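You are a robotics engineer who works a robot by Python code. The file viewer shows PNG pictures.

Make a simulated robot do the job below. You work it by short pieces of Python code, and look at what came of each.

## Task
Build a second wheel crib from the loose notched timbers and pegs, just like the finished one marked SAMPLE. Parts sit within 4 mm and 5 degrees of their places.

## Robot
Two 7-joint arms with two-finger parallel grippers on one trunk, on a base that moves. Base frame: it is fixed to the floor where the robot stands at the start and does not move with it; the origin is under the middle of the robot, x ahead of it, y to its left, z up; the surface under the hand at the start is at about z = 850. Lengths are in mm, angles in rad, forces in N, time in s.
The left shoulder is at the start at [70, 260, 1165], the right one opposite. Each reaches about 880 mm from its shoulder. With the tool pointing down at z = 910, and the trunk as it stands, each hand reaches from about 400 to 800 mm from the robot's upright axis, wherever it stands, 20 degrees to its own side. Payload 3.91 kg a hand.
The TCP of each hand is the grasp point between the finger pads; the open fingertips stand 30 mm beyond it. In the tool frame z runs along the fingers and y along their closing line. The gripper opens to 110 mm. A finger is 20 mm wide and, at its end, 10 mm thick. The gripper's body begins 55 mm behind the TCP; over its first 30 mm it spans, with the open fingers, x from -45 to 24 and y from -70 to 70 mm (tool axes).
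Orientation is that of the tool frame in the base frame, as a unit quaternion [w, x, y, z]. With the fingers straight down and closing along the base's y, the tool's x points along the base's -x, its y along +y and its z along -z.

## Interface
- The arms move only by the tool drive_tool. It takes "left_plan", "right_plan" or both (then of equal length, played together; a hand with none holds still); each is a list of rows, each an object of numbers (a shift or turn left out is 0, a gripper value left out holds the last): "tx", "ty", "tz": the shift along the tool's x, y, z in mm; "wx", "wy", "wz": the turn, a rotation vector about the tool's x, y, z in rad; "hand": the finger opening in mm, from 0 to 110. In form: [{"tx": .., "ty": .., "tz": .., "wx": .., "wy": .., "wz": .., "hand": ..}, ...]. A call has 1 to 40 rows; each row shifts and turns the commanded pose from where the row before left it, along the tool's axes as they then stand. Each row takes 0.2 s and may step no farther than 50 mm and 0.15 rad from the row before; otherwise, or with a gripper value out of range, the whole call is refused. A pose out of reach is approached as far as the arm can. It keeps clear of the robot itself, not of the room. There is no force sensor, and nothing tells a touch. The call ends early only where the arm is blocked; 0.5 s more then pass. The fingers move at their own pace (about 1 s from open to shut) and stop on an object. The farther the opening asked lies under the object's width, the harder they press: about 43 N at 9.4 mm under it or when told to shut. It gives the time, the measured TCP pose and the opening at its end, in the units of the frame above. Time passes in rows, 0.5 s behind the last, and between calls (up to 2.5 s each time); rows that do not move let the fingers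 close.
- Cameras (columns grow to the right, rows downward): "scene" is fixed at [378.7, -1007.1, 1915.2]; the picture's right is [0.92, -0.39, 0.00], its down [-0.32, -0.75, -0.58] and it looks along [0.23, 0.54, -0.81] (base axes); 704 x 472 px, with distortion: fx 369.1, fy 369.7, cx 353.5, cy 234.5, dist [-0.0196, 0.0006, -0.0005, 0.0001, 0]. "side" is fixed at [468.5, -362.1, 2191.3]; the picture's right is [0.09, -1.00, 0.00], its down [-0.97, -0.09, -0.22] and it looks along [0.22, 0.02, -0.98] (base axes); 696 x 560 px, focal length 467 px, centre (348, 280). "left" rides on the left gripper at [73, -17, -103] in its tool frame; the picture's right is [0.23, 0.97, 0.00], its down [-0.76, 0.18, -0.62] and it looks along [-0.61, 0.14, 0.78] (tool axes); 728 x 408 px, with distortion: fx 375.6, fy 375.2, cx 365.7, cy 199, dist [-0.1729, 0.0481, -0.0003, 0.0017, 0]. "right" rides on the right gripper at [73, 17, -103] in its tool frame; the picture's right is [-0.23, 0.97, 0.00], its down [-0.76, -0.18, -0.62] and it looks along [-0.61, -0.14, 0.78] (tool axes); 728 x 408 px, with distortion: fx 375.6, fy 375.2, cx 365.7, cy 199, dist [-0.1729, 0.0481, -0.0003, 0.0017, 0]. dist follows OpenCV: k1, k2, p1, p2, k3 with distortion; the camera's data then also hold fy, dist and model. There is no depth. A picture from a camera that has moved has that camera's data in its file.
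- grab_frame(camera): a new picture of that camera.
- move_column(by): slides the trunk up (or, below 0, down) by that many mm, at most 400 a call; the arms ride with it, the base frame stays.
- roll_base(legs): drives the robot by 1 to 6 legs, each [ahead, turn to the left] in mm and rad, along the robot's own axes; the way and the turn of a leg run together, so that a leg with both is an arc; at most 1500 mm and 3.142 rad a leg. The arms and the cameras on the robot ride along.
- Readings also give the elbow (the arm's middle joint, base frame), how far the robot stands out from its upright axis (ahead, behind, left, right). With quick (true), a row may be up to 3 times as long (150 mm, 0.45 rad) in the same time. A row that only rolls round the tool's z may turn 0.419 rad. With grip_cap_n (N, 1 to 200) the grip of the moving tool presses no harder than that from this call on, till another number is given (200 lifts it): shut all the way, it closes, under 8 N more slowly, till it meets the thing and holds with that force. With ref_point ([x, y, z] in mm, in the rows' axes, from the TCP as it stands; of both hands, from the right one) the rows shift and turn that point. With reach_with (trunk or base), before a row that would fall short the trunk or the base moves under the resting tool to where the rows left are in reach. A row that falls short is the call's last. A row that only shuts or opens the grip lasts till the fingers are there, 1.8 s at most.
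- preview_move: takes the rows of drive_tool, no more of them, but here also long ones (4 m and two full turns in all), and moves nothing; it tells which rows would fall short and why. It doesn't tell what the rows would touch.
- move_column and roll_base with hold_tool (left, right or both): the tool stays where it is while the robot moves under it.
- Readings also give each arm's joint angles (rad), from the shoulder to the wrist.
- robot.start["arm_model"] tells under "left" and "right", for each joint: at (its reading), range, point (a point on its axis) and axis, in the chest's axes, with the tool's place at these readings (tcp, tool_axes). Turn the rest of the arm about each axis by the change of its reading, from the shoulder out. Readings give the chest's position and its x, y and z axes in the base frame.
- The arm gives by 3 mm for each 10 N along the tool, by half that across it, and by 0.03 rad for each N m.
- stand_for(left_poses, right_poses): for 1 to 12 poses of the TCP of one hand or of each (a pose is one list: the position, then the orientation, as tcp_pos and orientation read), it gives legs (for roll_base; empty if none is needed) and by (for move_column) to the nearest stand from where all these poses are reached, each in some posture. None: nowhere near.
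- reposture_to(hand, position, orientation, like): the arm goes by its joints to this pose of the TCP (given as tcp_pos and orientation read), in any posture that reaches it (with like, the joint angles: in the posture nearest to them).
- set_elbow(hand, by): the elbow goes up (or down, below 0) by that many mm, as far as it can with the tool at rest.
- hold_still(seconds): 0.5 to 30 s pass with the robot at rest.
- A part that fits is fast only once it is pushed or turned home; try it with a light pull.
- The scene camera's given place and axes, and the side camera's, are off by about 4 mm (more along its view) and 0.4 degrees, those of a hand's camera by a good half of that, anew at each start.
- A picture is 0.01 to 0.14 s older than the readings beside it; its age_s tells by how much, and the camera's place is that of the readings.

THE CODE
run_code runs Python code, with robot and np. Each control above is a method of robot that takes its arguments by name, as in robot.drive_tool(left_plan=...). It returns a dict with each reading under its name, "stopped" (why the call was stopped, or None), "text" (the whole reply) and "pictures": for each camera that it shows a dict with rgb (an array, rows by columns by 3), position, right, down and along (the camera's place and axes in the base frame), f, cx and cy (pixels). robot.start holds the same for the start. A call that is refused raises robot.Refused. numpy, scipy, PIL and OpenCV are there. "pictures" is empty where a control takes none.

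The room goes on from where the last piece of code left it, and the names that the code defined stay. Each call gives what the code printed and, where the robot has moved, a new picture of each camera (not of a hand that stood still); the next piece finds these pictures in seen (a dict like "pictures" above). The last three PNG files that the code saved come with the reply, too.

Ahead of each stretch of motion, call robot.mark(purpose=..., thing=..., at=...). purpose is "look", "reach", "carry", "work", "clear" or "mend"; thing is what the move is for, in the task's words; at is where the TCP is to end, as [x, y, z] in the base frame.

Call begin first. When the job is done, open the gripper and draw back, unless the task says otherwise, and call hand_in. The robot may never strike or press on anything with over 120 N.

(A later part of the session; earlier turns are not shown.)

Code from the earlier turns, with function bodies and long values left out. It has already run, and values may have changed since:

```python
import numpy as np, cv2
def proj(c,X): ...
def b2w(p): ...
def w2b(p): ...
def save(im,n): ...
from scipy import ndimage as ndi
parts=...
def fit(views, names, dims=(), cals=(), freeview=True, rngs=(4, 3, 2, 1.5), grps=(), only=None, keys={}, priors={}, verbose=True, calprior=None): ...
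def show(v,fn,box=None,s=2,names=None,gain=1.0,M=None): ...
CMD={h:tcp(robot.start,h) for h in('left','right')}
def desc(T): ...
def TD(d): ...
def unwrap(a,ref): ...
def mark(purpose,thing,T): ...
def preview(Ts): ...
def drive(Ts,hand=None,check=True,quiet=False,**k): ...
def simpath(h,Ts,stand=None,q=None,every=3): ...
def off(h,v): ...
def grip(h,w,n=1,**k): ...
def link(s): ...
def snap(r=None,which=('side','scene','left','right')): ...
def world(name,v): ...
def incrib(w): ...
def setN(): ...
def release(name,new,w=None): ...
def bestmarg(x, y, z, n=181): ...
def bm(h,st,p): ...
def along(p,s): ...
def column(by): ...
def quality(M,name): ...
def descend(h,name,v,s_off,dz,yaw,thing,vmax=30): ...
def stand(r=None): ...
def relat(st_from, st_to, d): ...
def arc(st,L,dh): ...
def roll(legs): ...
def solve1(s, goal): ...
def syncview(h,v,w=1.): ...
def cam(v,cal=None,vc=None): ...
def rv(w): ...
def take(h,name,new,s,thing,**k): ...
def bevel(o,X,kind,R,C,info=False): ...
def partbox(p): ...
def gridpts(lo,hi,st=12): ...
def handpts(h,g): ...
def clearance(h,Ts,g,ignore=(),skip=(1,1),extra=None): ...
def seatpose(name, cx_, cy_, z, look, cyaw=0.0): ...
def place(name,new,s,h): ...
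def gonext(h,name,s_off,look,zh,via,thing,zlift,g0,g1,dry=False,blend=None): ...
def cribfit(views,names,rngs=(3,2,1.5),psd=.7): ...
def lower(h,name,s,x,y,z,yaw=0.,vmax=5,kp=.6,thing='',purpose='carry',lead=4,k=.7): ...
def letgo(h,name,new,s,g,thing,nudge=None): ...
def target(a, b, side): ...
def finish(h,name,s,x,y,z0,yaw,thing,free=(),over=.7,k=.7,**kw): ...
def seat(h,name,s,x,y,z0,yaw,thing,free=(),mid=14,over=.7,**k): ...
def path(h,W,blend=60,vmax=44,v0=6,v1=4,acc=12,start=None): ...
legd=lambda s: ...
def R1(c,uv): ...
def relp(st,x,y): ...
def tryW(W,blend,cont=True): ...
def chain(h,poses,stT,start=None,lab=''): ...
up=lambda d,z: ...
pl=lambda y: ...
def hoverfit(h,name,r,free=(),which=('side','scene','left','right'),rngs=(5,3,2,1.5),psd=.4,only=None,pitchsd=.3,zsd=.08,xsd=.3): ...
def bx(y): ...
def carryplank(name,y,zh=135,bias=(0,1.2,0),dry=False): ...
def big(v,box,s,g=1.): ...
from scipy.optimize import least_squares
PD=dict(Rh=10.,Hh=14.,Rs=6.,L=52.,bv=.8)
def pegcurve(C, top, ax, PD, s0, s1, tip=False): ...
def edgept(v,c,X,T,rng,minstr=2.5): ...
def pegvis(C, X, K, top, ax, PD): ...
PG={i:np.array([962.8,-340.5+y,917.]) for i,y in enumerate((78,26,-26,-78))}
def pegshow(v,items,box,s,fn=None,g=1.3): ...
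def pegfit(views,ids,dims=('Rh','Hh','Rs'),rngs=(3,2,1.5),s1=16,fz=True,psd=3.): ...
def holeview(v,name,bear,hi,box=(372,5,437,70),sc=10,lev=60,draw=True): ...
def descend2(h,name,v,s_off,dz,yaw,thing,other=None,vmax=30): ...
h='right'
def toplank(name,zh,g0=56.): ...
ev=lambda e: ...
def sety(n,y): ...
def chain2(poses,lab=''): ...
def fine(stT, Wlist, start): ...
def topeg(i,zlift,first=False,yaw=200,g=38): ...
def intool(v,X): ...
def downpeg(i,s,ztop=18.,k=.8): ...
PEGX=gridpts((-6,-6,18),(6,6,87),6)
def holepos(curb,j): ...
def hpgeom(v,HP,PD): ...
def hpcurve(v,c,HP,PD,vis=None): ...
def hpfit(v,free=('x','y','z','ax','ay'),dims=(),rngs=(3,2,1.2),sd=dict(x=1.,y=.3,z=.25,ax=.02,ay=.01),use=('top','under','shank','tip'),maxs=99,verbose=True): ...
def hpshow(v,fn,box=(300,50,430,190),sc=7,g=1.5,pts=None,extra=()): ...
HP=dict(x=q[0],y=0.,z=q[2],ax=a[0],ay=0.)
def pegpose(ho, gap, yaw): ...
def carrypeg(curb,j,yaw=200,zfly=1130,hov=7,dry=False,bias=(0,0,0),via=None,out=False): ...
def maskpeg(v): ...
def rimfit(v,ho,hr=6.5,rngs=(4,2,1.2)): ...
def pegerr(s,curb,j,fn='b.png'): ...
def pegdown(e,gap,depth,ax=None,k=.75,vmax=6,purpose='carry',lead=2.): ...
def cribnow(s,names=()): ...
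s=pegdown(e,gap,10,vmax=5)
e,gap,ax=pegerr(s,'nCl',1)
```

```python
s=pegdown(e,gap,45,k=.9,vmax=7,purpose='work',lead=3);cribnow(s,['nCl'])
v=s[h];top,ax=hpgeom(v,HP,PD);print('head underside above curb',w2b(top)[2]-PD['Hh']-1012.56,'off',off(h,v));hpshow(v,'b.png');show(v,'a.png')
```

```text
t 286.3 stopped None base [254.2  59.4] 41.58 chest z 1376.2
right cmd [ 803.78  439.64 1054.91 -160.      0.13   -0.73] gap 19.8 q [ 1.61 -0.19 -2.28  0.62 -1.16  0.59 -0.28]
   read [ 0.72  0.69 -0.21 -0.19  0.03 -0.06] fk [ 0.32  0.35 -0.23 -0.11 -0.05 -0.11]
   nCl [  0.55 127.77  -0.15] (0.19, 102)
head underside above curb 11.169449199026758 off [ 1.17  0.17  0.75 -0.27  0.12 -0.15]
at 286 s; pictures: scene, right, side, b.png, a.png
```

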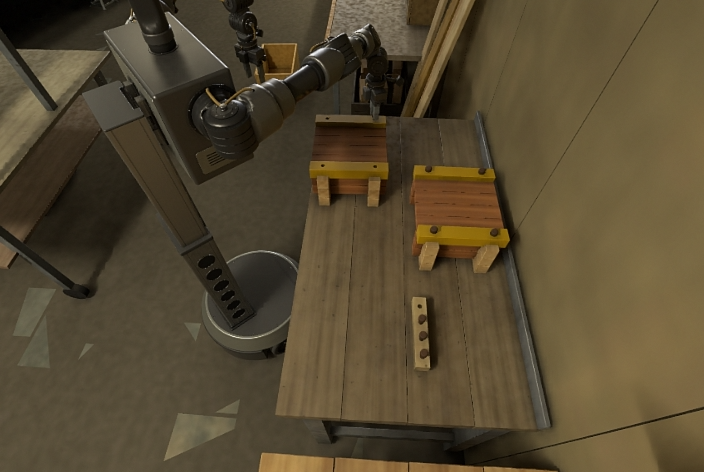

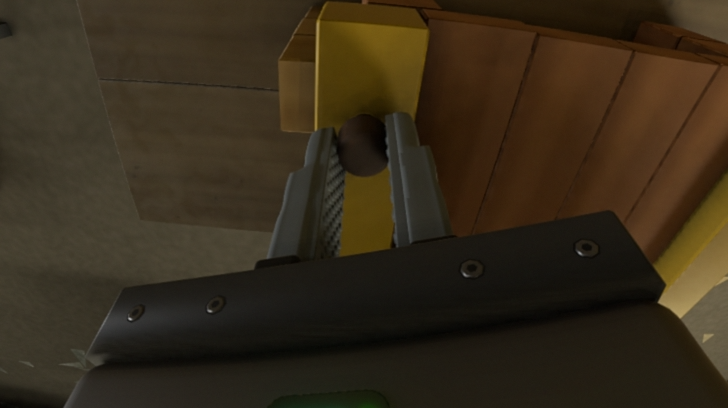

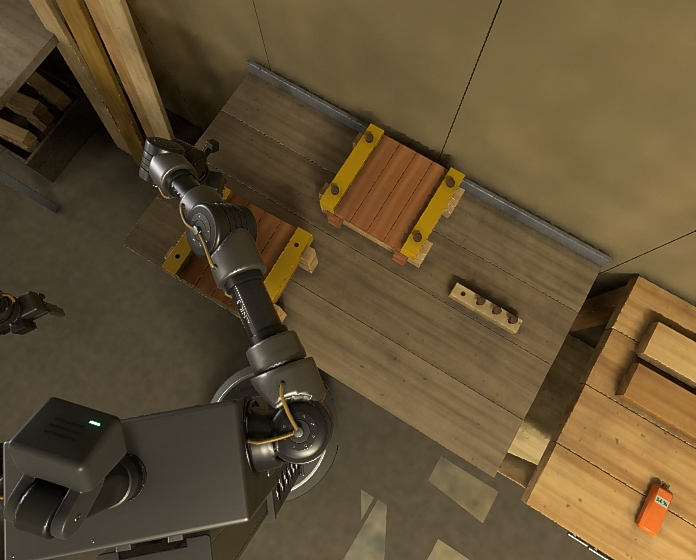

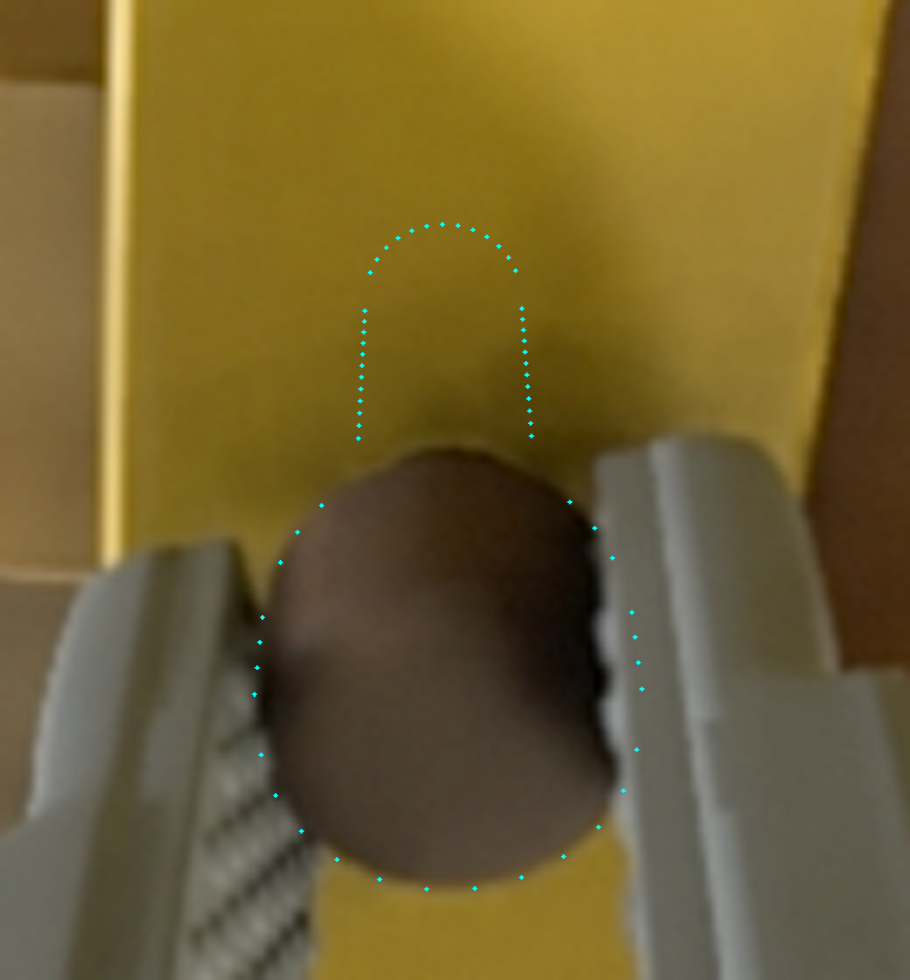

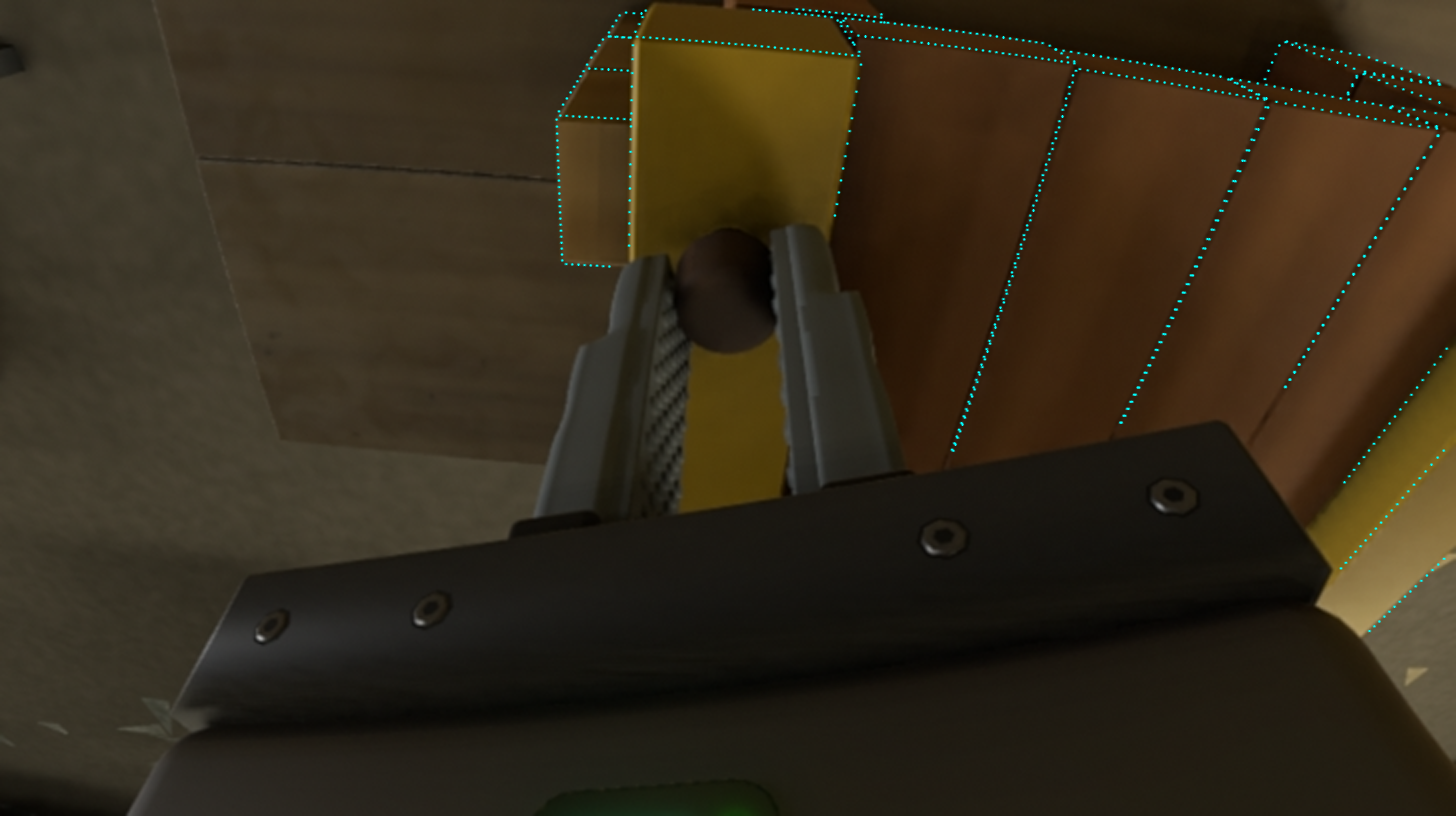

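```python
import inspect
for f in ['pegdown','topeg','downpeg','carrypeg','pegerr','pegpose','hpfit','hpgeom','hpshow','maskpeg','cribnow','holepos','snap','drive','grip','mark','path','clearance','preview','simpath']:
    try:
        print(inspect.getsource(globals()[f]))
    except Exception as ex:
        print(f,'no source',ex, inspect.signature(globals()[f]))
print(HP,PD,PG)
print(desc(CMD['right']))
```

```text
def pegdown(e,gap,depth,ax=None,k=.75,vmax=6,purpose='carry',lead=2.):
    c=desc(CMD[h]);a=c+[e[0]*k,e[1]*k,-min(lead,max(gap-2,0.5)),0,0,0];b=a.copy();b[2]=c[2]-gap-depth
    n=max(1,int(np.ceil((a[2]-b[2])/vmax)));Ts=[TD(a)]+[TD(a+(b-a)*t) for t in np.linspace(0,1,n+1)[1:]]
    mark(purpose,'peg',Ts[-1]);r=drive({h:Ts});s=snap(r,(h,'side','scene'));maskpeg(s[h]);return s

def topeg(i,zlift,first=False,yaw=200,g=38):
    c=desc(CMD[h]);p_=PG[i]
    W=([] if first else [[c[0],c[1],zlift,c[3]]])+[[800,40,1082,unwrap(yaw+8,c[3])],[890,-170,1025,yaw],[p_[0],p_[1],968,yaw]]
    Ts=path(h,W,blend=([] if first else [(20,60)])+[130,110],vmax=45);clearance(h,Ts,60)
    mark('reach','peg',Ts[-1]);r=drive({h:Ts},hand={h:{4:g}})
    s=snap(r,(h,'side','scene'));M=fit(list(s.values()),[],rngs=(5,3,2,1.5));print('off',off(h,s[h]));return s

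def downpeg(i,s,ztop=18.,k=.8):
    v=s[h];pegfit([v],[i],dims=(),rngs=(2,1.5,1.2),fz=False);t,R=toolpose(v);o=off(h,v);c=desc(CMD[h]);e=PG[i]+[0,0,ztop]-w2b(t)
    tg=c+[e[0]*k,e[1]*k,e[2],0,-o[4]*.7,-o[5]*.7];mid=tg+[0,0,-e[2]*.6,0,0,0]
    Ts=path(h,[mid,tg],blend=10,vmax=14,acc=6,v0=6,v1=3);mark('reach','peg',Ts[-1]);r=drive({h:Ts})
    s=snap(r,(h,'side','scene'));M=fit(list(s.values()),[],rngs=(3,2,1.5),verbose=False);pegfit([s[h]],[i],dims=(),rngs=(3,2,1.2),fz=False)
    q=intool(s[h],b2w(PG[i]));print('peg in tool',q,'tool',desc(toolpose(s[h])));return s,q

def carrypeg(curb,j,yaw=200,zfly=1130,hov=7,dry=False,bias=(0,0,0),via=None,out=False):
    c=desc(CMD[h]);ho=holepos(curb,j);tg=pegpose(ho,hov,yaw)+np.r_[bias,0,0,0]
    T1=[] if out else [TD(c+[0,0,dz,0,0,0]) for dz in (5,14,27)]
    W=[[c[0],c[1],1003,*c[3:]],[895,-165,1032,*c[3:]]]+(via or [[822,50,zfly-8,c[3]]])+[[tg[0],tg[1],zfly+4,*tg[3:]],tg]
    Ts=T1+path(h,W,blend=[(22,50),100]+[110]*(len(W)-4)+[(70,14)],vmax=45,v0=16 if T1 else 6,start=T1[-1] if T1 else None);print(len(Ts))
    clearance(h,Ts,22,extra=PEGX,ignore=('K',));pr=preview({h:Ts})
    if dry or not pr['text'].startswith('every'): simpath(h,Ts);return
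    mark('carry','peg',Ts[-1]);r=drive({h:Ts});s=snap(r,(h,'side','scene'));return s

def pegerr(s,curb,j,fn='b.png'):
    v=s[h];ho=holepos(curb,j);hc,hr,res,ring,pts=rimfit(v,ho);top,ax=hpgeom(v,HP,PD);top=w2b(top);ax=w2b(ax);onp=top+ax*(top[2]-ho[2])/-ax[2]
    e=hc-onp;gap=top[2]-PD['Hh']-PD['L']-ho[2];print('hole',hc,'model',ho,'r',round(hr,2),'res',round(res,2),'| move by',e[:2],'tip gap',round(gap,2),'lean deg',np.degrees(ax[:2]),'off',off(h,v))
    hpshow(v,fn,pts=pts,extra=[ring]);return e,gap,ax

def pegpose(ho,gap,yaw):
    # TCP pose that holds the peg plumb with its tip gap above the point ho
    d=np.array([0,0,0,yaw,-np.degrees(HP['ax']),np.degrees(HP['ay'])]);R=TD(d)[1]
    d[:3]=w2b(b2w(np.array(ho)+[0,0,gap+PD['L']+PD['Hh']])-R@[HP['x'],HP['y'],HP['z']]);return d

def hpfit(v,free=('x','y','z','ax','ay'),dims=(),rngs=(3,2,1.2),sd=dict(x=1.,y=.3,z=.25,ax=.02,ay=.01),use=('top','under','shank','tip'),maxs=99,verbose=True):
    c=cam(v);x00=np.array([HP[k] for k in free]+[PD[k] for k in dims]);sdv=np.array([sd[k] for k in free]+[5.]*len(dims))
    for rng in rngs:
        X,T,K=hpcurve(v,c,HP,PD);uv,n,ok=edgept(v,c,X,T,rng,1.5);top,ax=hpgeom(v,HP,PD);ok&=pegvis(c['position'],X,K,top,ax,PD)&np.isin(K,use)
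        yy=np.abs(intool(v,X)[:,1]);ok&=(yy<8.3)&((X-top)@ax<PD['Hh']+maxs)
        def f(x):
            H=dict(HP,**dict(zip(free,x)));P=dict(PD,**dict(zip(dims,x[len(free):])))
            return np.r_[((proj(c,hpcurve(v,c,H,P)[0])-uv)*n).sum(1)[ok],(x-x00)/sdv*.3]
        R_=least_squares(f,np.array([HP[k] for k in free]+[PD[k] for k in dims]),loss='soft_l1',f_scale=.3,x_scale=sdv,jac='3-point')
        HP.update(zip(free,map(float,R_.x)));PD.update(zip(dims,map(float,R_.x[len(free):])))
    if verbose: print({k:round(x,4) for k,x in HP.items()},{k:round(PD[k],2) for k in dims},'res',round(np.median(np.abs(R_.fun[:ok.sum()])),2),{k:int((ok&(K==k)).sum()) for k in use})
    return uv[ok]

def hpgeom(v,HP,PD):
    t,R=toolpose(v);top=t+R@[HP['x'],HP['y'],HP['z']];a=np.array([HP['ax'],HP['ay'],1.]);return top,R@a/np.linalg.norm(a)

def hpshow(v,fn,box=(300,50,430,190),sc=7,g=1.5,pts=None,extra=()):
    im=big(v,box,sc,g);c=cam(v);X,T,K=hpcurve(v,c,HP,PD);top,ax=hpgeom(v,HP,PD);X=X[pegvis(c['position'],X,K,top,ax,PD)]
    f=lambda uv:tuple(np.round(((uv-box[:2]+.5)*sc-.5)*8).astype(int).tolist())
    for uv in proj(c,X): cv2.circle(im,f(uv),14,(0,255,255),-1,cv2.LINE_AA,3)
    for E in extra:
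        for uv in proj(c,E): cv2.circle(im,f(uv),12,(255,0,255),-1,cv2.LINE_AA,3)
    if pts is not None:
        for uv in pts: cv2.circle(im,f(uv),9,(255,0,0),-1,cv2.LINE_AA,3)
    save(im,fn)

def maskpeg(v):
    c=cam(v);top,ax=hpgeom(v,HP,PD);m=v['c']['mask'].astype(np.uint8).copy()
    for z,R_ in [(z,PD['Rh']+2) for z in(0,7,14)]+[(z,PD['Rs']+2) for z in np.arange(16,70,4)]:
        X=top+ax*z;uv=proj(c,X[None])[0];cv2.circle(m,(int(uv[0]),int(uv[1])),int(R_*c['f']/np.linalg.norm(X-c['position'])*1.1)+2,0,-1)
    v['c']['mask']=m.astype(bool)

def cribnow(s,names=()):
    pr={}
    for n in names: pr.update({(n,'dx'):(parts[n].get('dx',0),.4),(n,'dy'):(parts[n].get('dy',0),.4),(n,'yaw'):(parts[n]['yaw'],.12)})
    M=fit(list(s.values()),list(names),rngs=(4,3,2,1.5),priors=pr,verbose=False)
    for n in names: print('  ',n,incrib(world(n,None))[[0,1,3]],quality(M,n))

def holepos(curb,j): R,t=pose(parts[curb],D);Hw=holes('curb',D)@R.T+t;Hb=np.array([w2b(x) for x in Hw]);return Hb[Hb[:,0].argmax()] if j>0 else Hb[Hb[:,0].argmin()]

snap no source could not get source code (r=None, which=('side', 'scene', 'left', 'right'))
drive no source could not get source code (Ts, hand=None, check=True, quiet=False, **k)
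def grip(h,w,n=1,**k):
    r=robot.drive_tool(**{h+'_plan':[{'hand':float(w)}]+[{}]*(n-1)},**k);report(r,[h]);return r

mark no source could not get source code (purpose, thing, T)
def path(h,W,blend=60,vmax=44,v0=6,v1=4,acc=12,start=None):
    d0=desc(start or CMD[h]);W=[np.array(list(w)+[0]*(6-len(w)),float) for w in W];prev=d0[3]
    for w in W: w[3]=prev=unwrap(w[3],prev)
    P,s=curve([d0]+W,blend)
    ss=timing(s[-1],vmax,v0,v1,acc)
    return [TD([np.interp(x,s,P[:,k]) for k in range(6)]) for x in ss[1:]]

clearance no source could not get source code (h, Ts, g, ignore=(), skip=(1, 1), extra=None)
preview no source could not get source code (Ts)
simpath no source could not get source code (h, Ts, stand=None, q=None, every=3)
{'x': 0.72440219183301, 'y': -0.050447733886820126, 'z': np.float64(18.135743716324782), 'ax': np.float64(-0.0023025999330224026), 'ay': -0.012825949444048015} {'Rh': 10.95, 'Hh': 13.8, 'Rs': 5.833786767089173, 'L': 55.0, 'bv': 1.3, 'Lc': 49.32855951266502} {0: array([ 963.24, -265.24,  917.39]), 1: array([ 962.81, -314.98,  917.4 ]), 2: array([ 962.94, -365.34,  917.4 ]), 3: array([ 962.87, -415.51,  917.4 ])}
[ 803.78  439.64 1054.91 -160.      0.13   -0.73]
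at 286 s; pictures: none, as the robot has not moved
```

```python
c=desc(CMD[h]);print(c)
Ts=[TD(c+[0,0,-d,0,0,0]) for d in (4,8,11,13)]
mark('work','peg',Ts[-1]);r=drive({h:Ts});s=snap(r,(h,'side','scene'));maskpeg(s[h])
v=s[h]
print('off',off(h,v))
M=fit(list(s.values()),[],rngs=(4,3,2,1.5))
hpfit(v,free=('x','y','z','ax','ay'))
print('head above curb',w2b(hpgeom(v,HP,PD)[0])[2]-PD['Hh']-1012.56)
hpshow(v,'a.png')
```

```text
[ 803.78  439.64 1054.91 -160.      0.13   -0.73]
t 287.4 stopped None base [254.2  59.4] 41.58 chest z 1376.2
right cmd [ 803.78  439.64 1041.91 -160.      0.13   -0.73] gap 19.8 q [ 1.59 -0.2  -2.3   0.59 -1.14  0.6  -0.28]
   read [ 2.24  0.76  2.99 -0.19  0.03 -0.06] fk [ 0.38 -0.16  1.82 -0.13  0.02  0.07]
off [ 1.01  0.55  2.77 -0.18  0.08 -0.01]
v 373: 0.09(0.06) -0.64(0.06) -0.16(0.12) 2.35(0.61) 1.45(0.55) -1.12(0.34)
resid [(373, 'right', 381, 0.49), (374, 'side', 375, 0.18), (375, 'scene', 556, 0.27)]
numpy/_core/fromnumeric.py:3860: RuntimeWarning: Mean of empty slice.
  return _methods._mean(a, axis=axis, dtype=dtype,
numpy/_core/_methods.py:144: RuntimeWarning: invalid value encountered in scalar divide
  ret = ret.dtype.type(ret / rcount)
{'x': 0.7244, 'y': -0.0504, 'z': 18.1357, 'ax': -0.0023, 'ay': -0.0128} {} res nan {'top': 0, 'under': 0, 'shank': 0, 'tip': 0}
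head above curb 0.02052295820863037
at 287 s; pictures: scene, right, side, a.png
```

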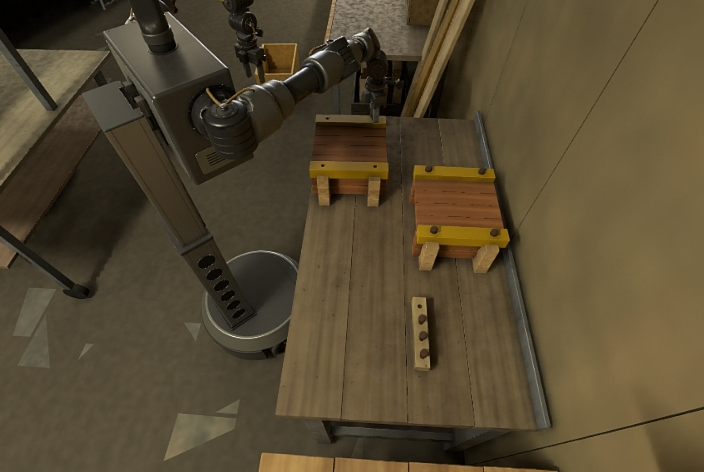

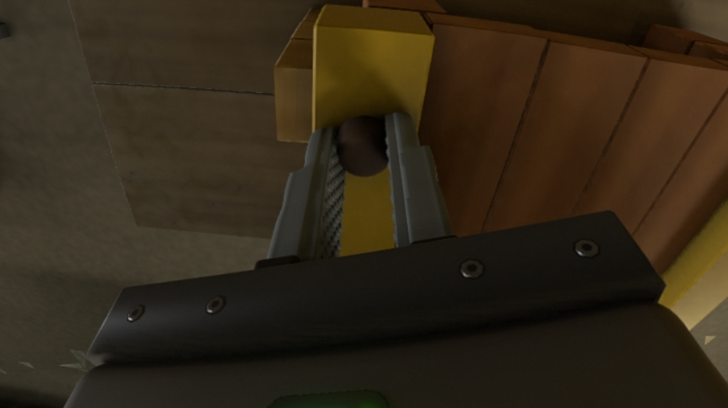

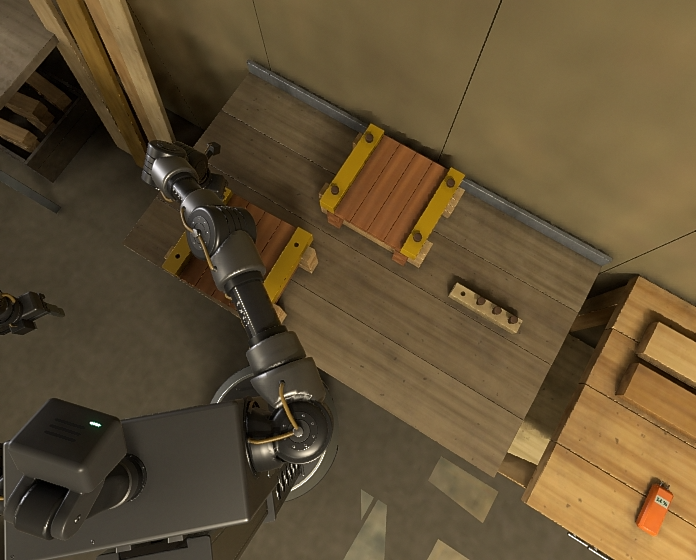

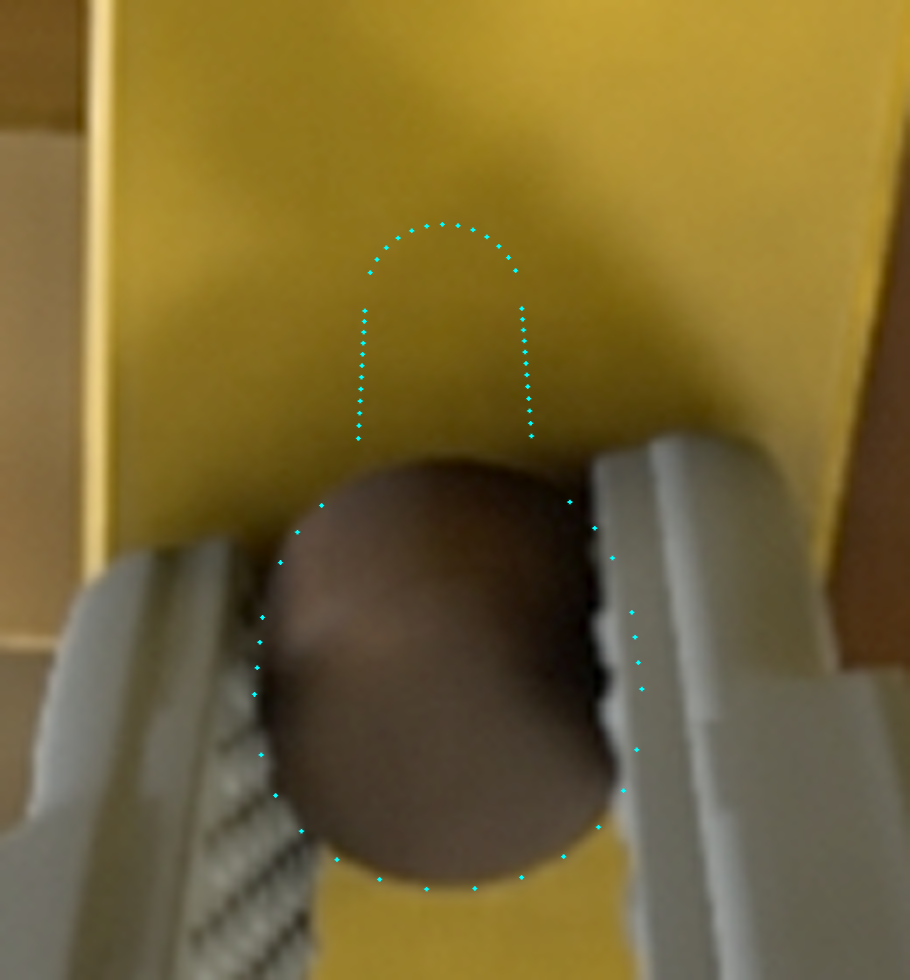

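```python
c=desc(CMD[h])
Ts=[TD(c+[0,0,d,0,0,0]) for d in (-3,-4.5,-4.5,-1,2.5,4)]
mark('work','peg',Ts[-1]);r=drive({h:Ts});s=snap(r,(h,'side','scene'));maskpeg(s[h])
v=s[h]
print('off',off(h,v))
M=fit(list(s.values()),[],rngs=(4,3,2,1.5))
print('head above curb',w2b(hpgeom(v,HP,PD)[0])[2]-PD['Hh']-1012.56)
hpshow(v,'a.png')
```

```text
t 289.0 stopped None base [254.2  59.4] 41.58 chest z 1376.0
right cmd [ 803.78  439.64 1045.91 -160.      0.13   -0.73] gap 19.8 q [ 1.59 -0.2  -2.3   0.59 -1.14  0.59 -0.28]
   read [ 0.09  0.83  0.19 -0.18  0.03 -0.06] fk [ 1.06 -0.17 -0.25 -0.18  0.06 -0.06]
off [-0.33  0.96 -0.05 -0.2   0.13 -0.07]
v 376: 1.04(0.06) -1.06(0.07) 0.44(0.13) 0.44(0.65) 0.90(0.58) -1.25(0.35)
resid [(376, 'right', 354, 0.5), (377, 'side', 374, 0.18), (378, 'scene', 553, 0.28)]
head above curb 1.80482567179115
at 289 s; pictures: scene, side, a.png
```

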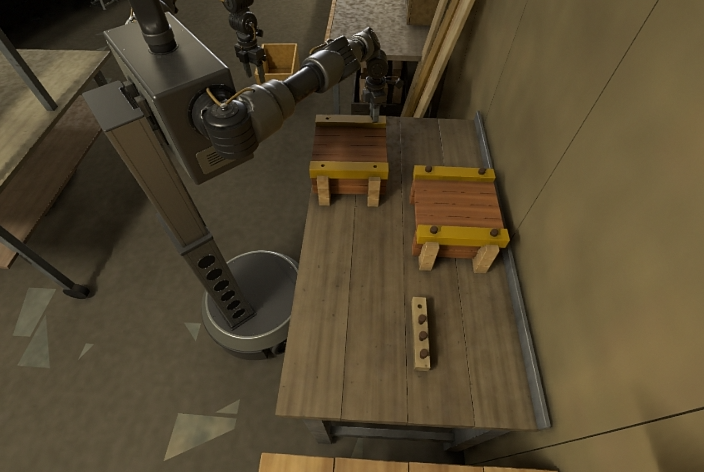

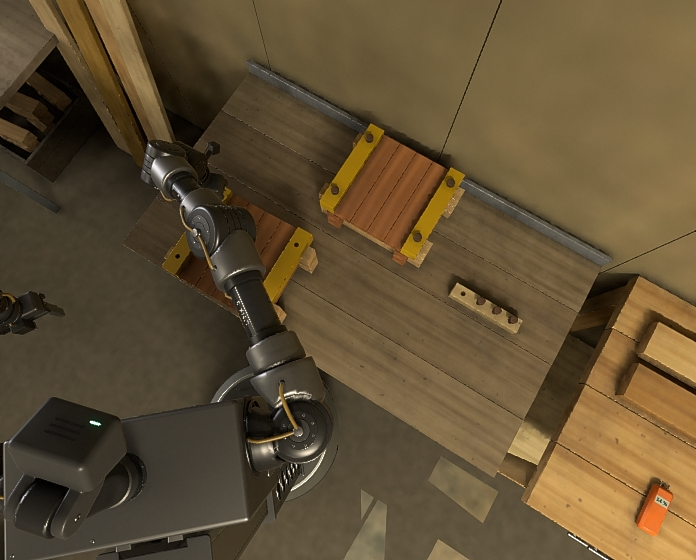

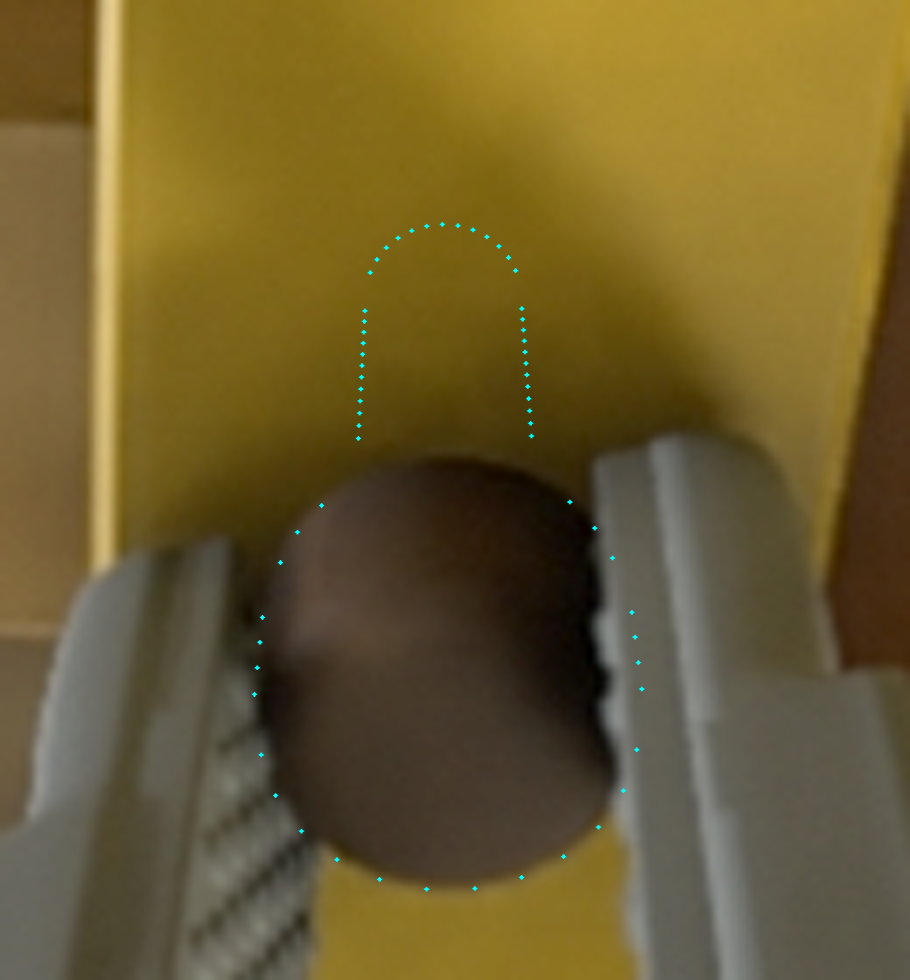

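```python
c=desc(CMD[h])
Ts=[TD(c+[0,0,d,0,0,0]) for d in (-2.5,-4)]
mark('work','peg',Ts[-1]);r=drive({h:Ts});s=snap(r,(h,'side','scene'));maskpeg(s[h]);v=s[h]
M=fit(list(s.values()),[],rngs=(4,3,2,1.5),verbose=False);print('off',off(h,v))
hh=w2b(hpgeom(v,HP,PD)[0])[2]-PD['Hh']-1012.56;print('head above curb',hh)
if hh<0.6:
    mark('clear','peg',CMD[h]);r=grip(h,38);s=snap(r,(h,'side','scene'));v=s[h]
    M=fit(list(s.values()),[],rngs=(4,3,2,1.5),verbose=False)
    save(big(v,(280,40,450,200),6,1.5),'a.png')
```

```text
t 289.5 stopped None base [254.2  59.4] 41.58 chest z 1376.2
right cmd [ 803.78  439.64 1041.91 -160.01    0.13   -0.73] gap 19.8 q [ 1.59 -0.2  -2.3   0.59 -1.14  0.6  -0.28]
   read [ 0.09  0.6   2.79 -0.18  0.03 -0.06] fk [ 0.58  0.19  2.14 -0.18 -0.01  0.04]
off [ 0.89  0.46  2.67 -0.23 -0.01  0.02]
head above curb 0.08365598816499187
t 290.4 stopped None base [254.2  59.4] 41.58 chest z 1376.1
right cmd [ 803.78  439.64 1041.91 -160.01    0.13   -0.73] gap 37.2 q [ 1.59 -0.19 -2.29  0.6  -1.14  0.59 -0.28]
   read [ 0.79 -0.83  2.89 -0.18  0.13  0.18] fk [ 1.39 -1.1   2.34 -0.3   0.16  0.08]
at 290 s; pictures: scene, right, side, a.png
```

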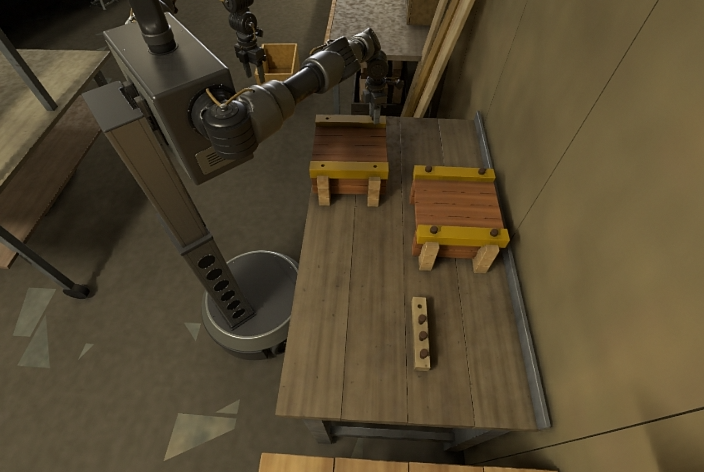

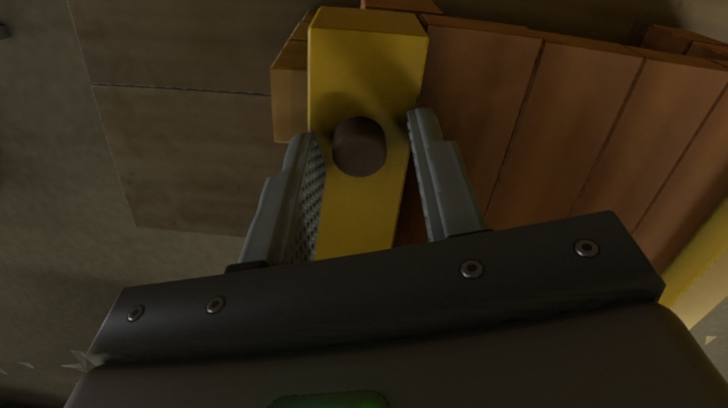

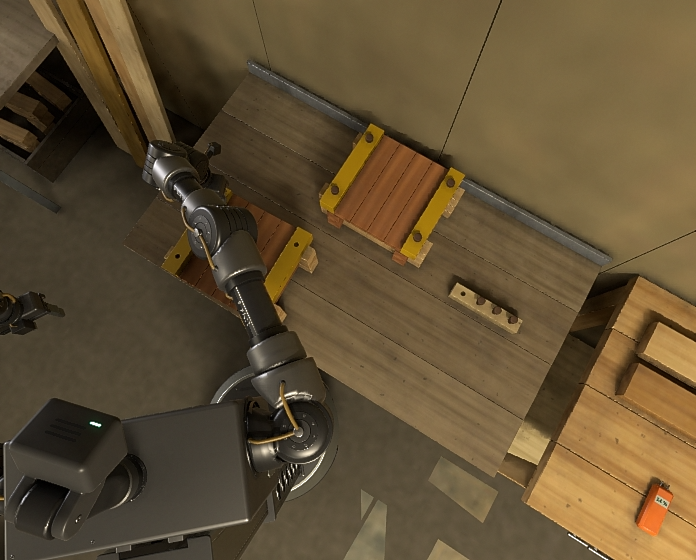

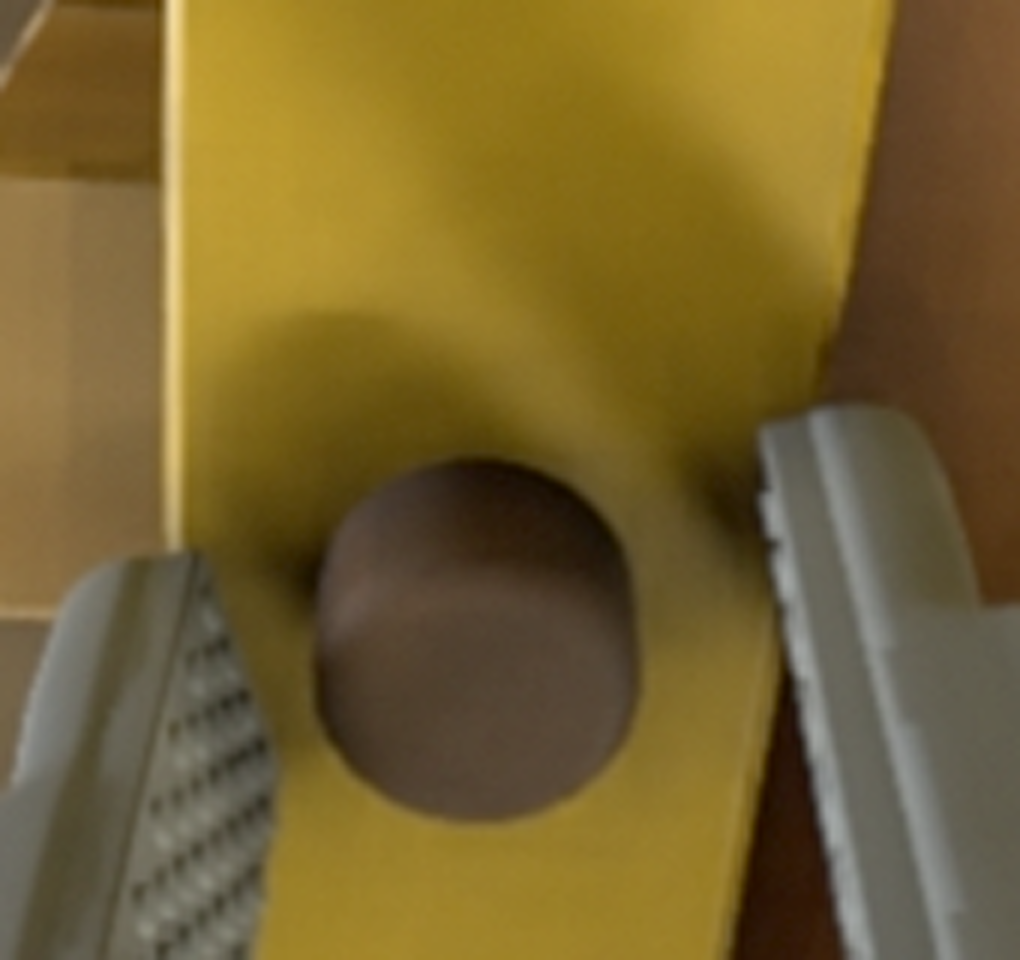

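```python
c=desc(CMD[h]);i=1;yaw=200;p_=PG[i]
W=[[c[0],c[1],1090,c[3]],[800,40,1082,unwrap(yaw+8,c[3])],[890,-170,1025,yaw],[p_[0],p_[1],968,yaw]]
Ts=path(h,W,blend=[(22,60),130,110],vmax=45);print(len(Ts));
for T in Ts[:6]: print(desc(T))
clearance(h,Ts,40);pr=preview({h:Ts});simpath(h,Ts)
```

```text
22
[ 803.78  439.64 1053.59 -160.01    0.1    -0.56]
[ 803.75  436.96 1076.2  -159.95    0.04   -0.21]
[ 803.45  405.22 1087.99 -159.32    0.     -0.02]
[ 803.04  361.68 1088.44 -158.44    0.      0.  ]
[ 802.62  317.55 1087.56 -157.56    0.      0.  ]
[ 802.21  273.42 1086.67 -156.68    0.      0.  ]
clear nCl:10 nCl:33 nCl:45 nCl:51 nP2:65 nCr:56 nCr:43 nCr:42 nCr:41 nCr:51 n5f:83 n5f:113 sCr:95 sCr:80 sCr:71 sCr:70 sCr:68 K:53 K:39 K:28 K:21 K:18
every row is in reach
0 [ 1.61 -0.19 -2.28  0.6  -1.16  0.59 -0.3 ] 0.0 [ 803.78  439.64 1053.59 -160.01]
3 [ 1.72  0.16 -2.01  1.23 -1.22  0.28 -0.14] 0.0 [ 803.04  361.68 1088.44 -158.44]
6 [ 1.78  0.51 -2.02  1.78 -1.19  0.11 -0.02] 0.0 [ 801.79  229.29 1085.79 -155.79]
9 [ 1.8   0.86 -2.04  2.11 -1.24 -0.02 -0.1 ] 0.0 [ 804.41   97.09 1080.92 -153.66]
12 [ 1.75  1.25 -2.    2.15 -1.32 -0.1  -0.41] 0.0 [ 831.81  -30.66 1061.95 -154.89]
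15 [ 1.49  1.51 -1.8   1.9  -1.28 -0.1  -0.85] 0.0 [ 881.92 -148.65 1029.02 -158.63]
18 [ 1.16  1.57 -1.64  1.5  -1.09  0.03 -1.27] 0.0 [ 935.82 -261.24  989.12 -160.  ]
21 [ 0.96  1.53 -1.53  1.22 -1.02  0.16 -1.46] 0.0 [ 962.81 -314.98  968.   -160.  ]
at 290 s; pictures: scene, side
```

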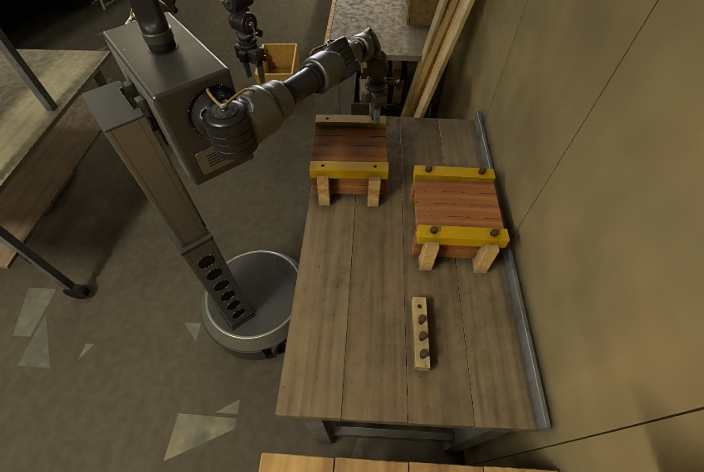

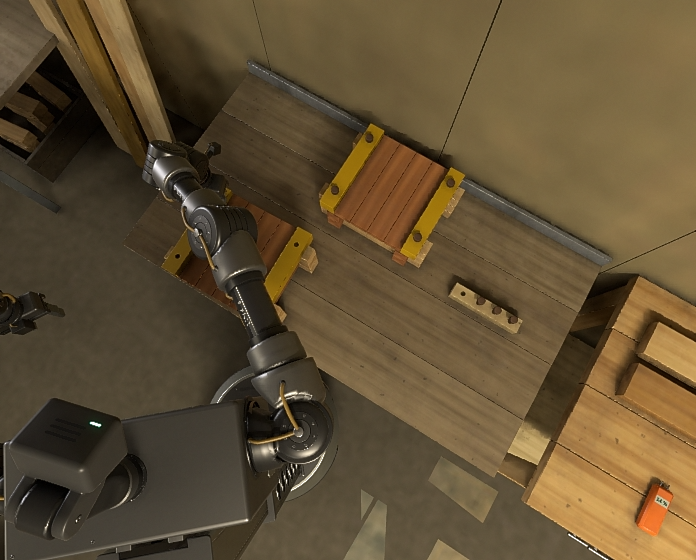

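```python
mark('reach','peg',Ts[-1]);r=drive({h:Ts})
s=snap(r,(h,'side','scene'));M=fit(list(s.values()),[],rngs=(5,3,2,1.5));print('off',off(h,s[h]))
pegfit([s[h]],[1],dims=(),rngs=(3,2,1.5,1.2),fz=False)
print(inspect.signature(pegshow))
pegshow(s[h],[1,2],'a.png')
```

```text
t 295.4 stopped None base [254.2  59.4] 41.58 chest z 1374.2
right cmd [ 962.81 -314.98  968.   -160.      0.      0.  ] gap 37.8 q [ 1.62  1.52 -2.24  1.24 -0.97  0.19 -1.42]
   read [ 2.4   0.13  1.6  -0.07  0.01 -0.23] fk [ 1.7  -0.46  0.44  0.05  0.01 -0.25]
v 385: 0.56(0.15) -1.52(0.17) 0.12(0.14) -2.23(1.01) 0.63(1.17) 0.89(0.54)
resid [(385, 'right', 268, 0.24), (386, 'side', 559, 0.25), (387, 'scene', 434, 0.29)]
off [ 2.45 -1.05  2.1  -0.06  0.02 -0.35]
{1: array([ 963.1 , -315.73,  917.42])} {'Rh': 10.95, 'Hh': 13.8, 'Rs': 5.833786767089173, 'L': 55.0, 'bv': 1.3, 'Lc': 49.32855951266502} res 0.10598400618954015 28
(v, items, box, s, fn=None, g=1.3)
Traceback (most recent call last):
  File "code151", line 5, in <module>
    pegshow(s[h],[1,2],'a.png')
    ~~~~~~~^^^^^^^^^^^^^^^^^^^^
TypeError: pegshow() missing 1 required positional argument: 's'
at 295 s; pictures: scene, right, side
```

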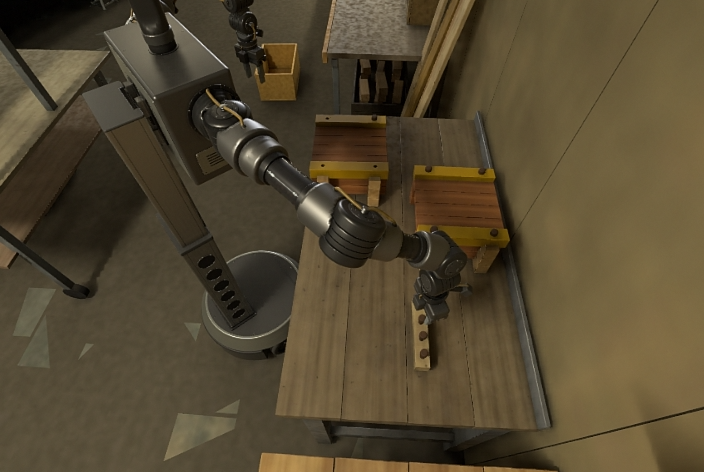

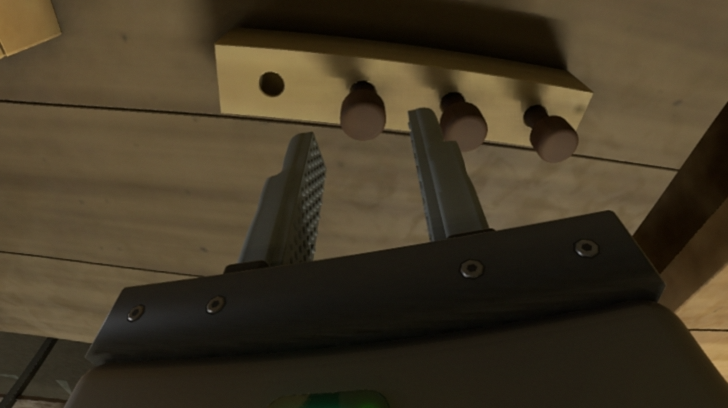

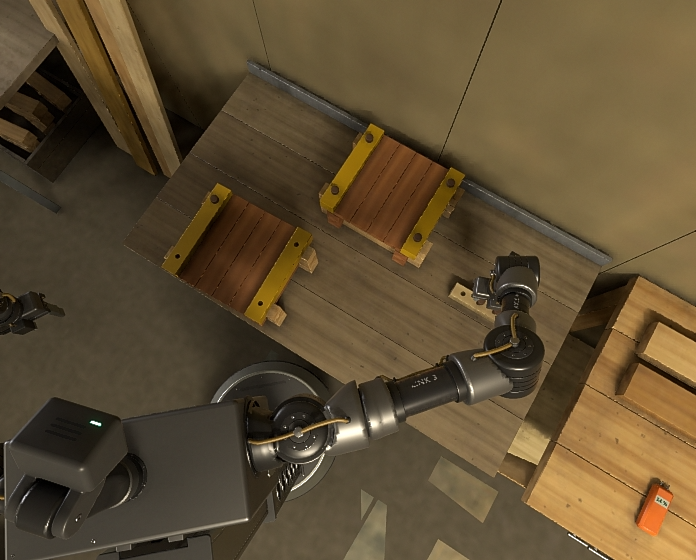

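```python
s,q=downpeg(1,s,ztop=19.)
save(big(s[h],(280,40,450,200),6,1.5),'a.png')
```

```text
{1: array([ 963.11, -315.73,  917.44])} {'Rh': 10.95, 'Hh': 13.8, 'Rs': 5.833786767089173, 'L': 55.0, 'bv': 1.3, 'Lc': 49.32855951266502} res 0.10465981330279073 28
t 296.6 stopped None base [254.2  59.4] 41.58 chest z 1374.2
right cmd [ 961.09 -314.73  934.34 -160.     -0.01    0.25] gap 37.8 q [ 1.48  1.46 -2.29  1.2  -0.79  0.26 -1.35]
   read [ 2.77 -0.32 -0.24 -0.07  0.22  0.11] fk [ 1.69 -1.42 -0.32 -0.23  0.25  0.01]
{1: array([ 963.03, -315.8 ,  917.48])} {'Rh': 10.95, 'Hh': 13.8, 'Rs': 5.833786767089173, 'L': 55.0, 'bv': 1.3, 'Lc': 49.32855951266502} res 0.11308252355603453 29
peg in tool [-0.7  -0.03 17.75] tool [ 963.67 -315.67  935.23 -160.13    0.21    0.19]
at 297 s; pictures: scene, right, side, a.png
```

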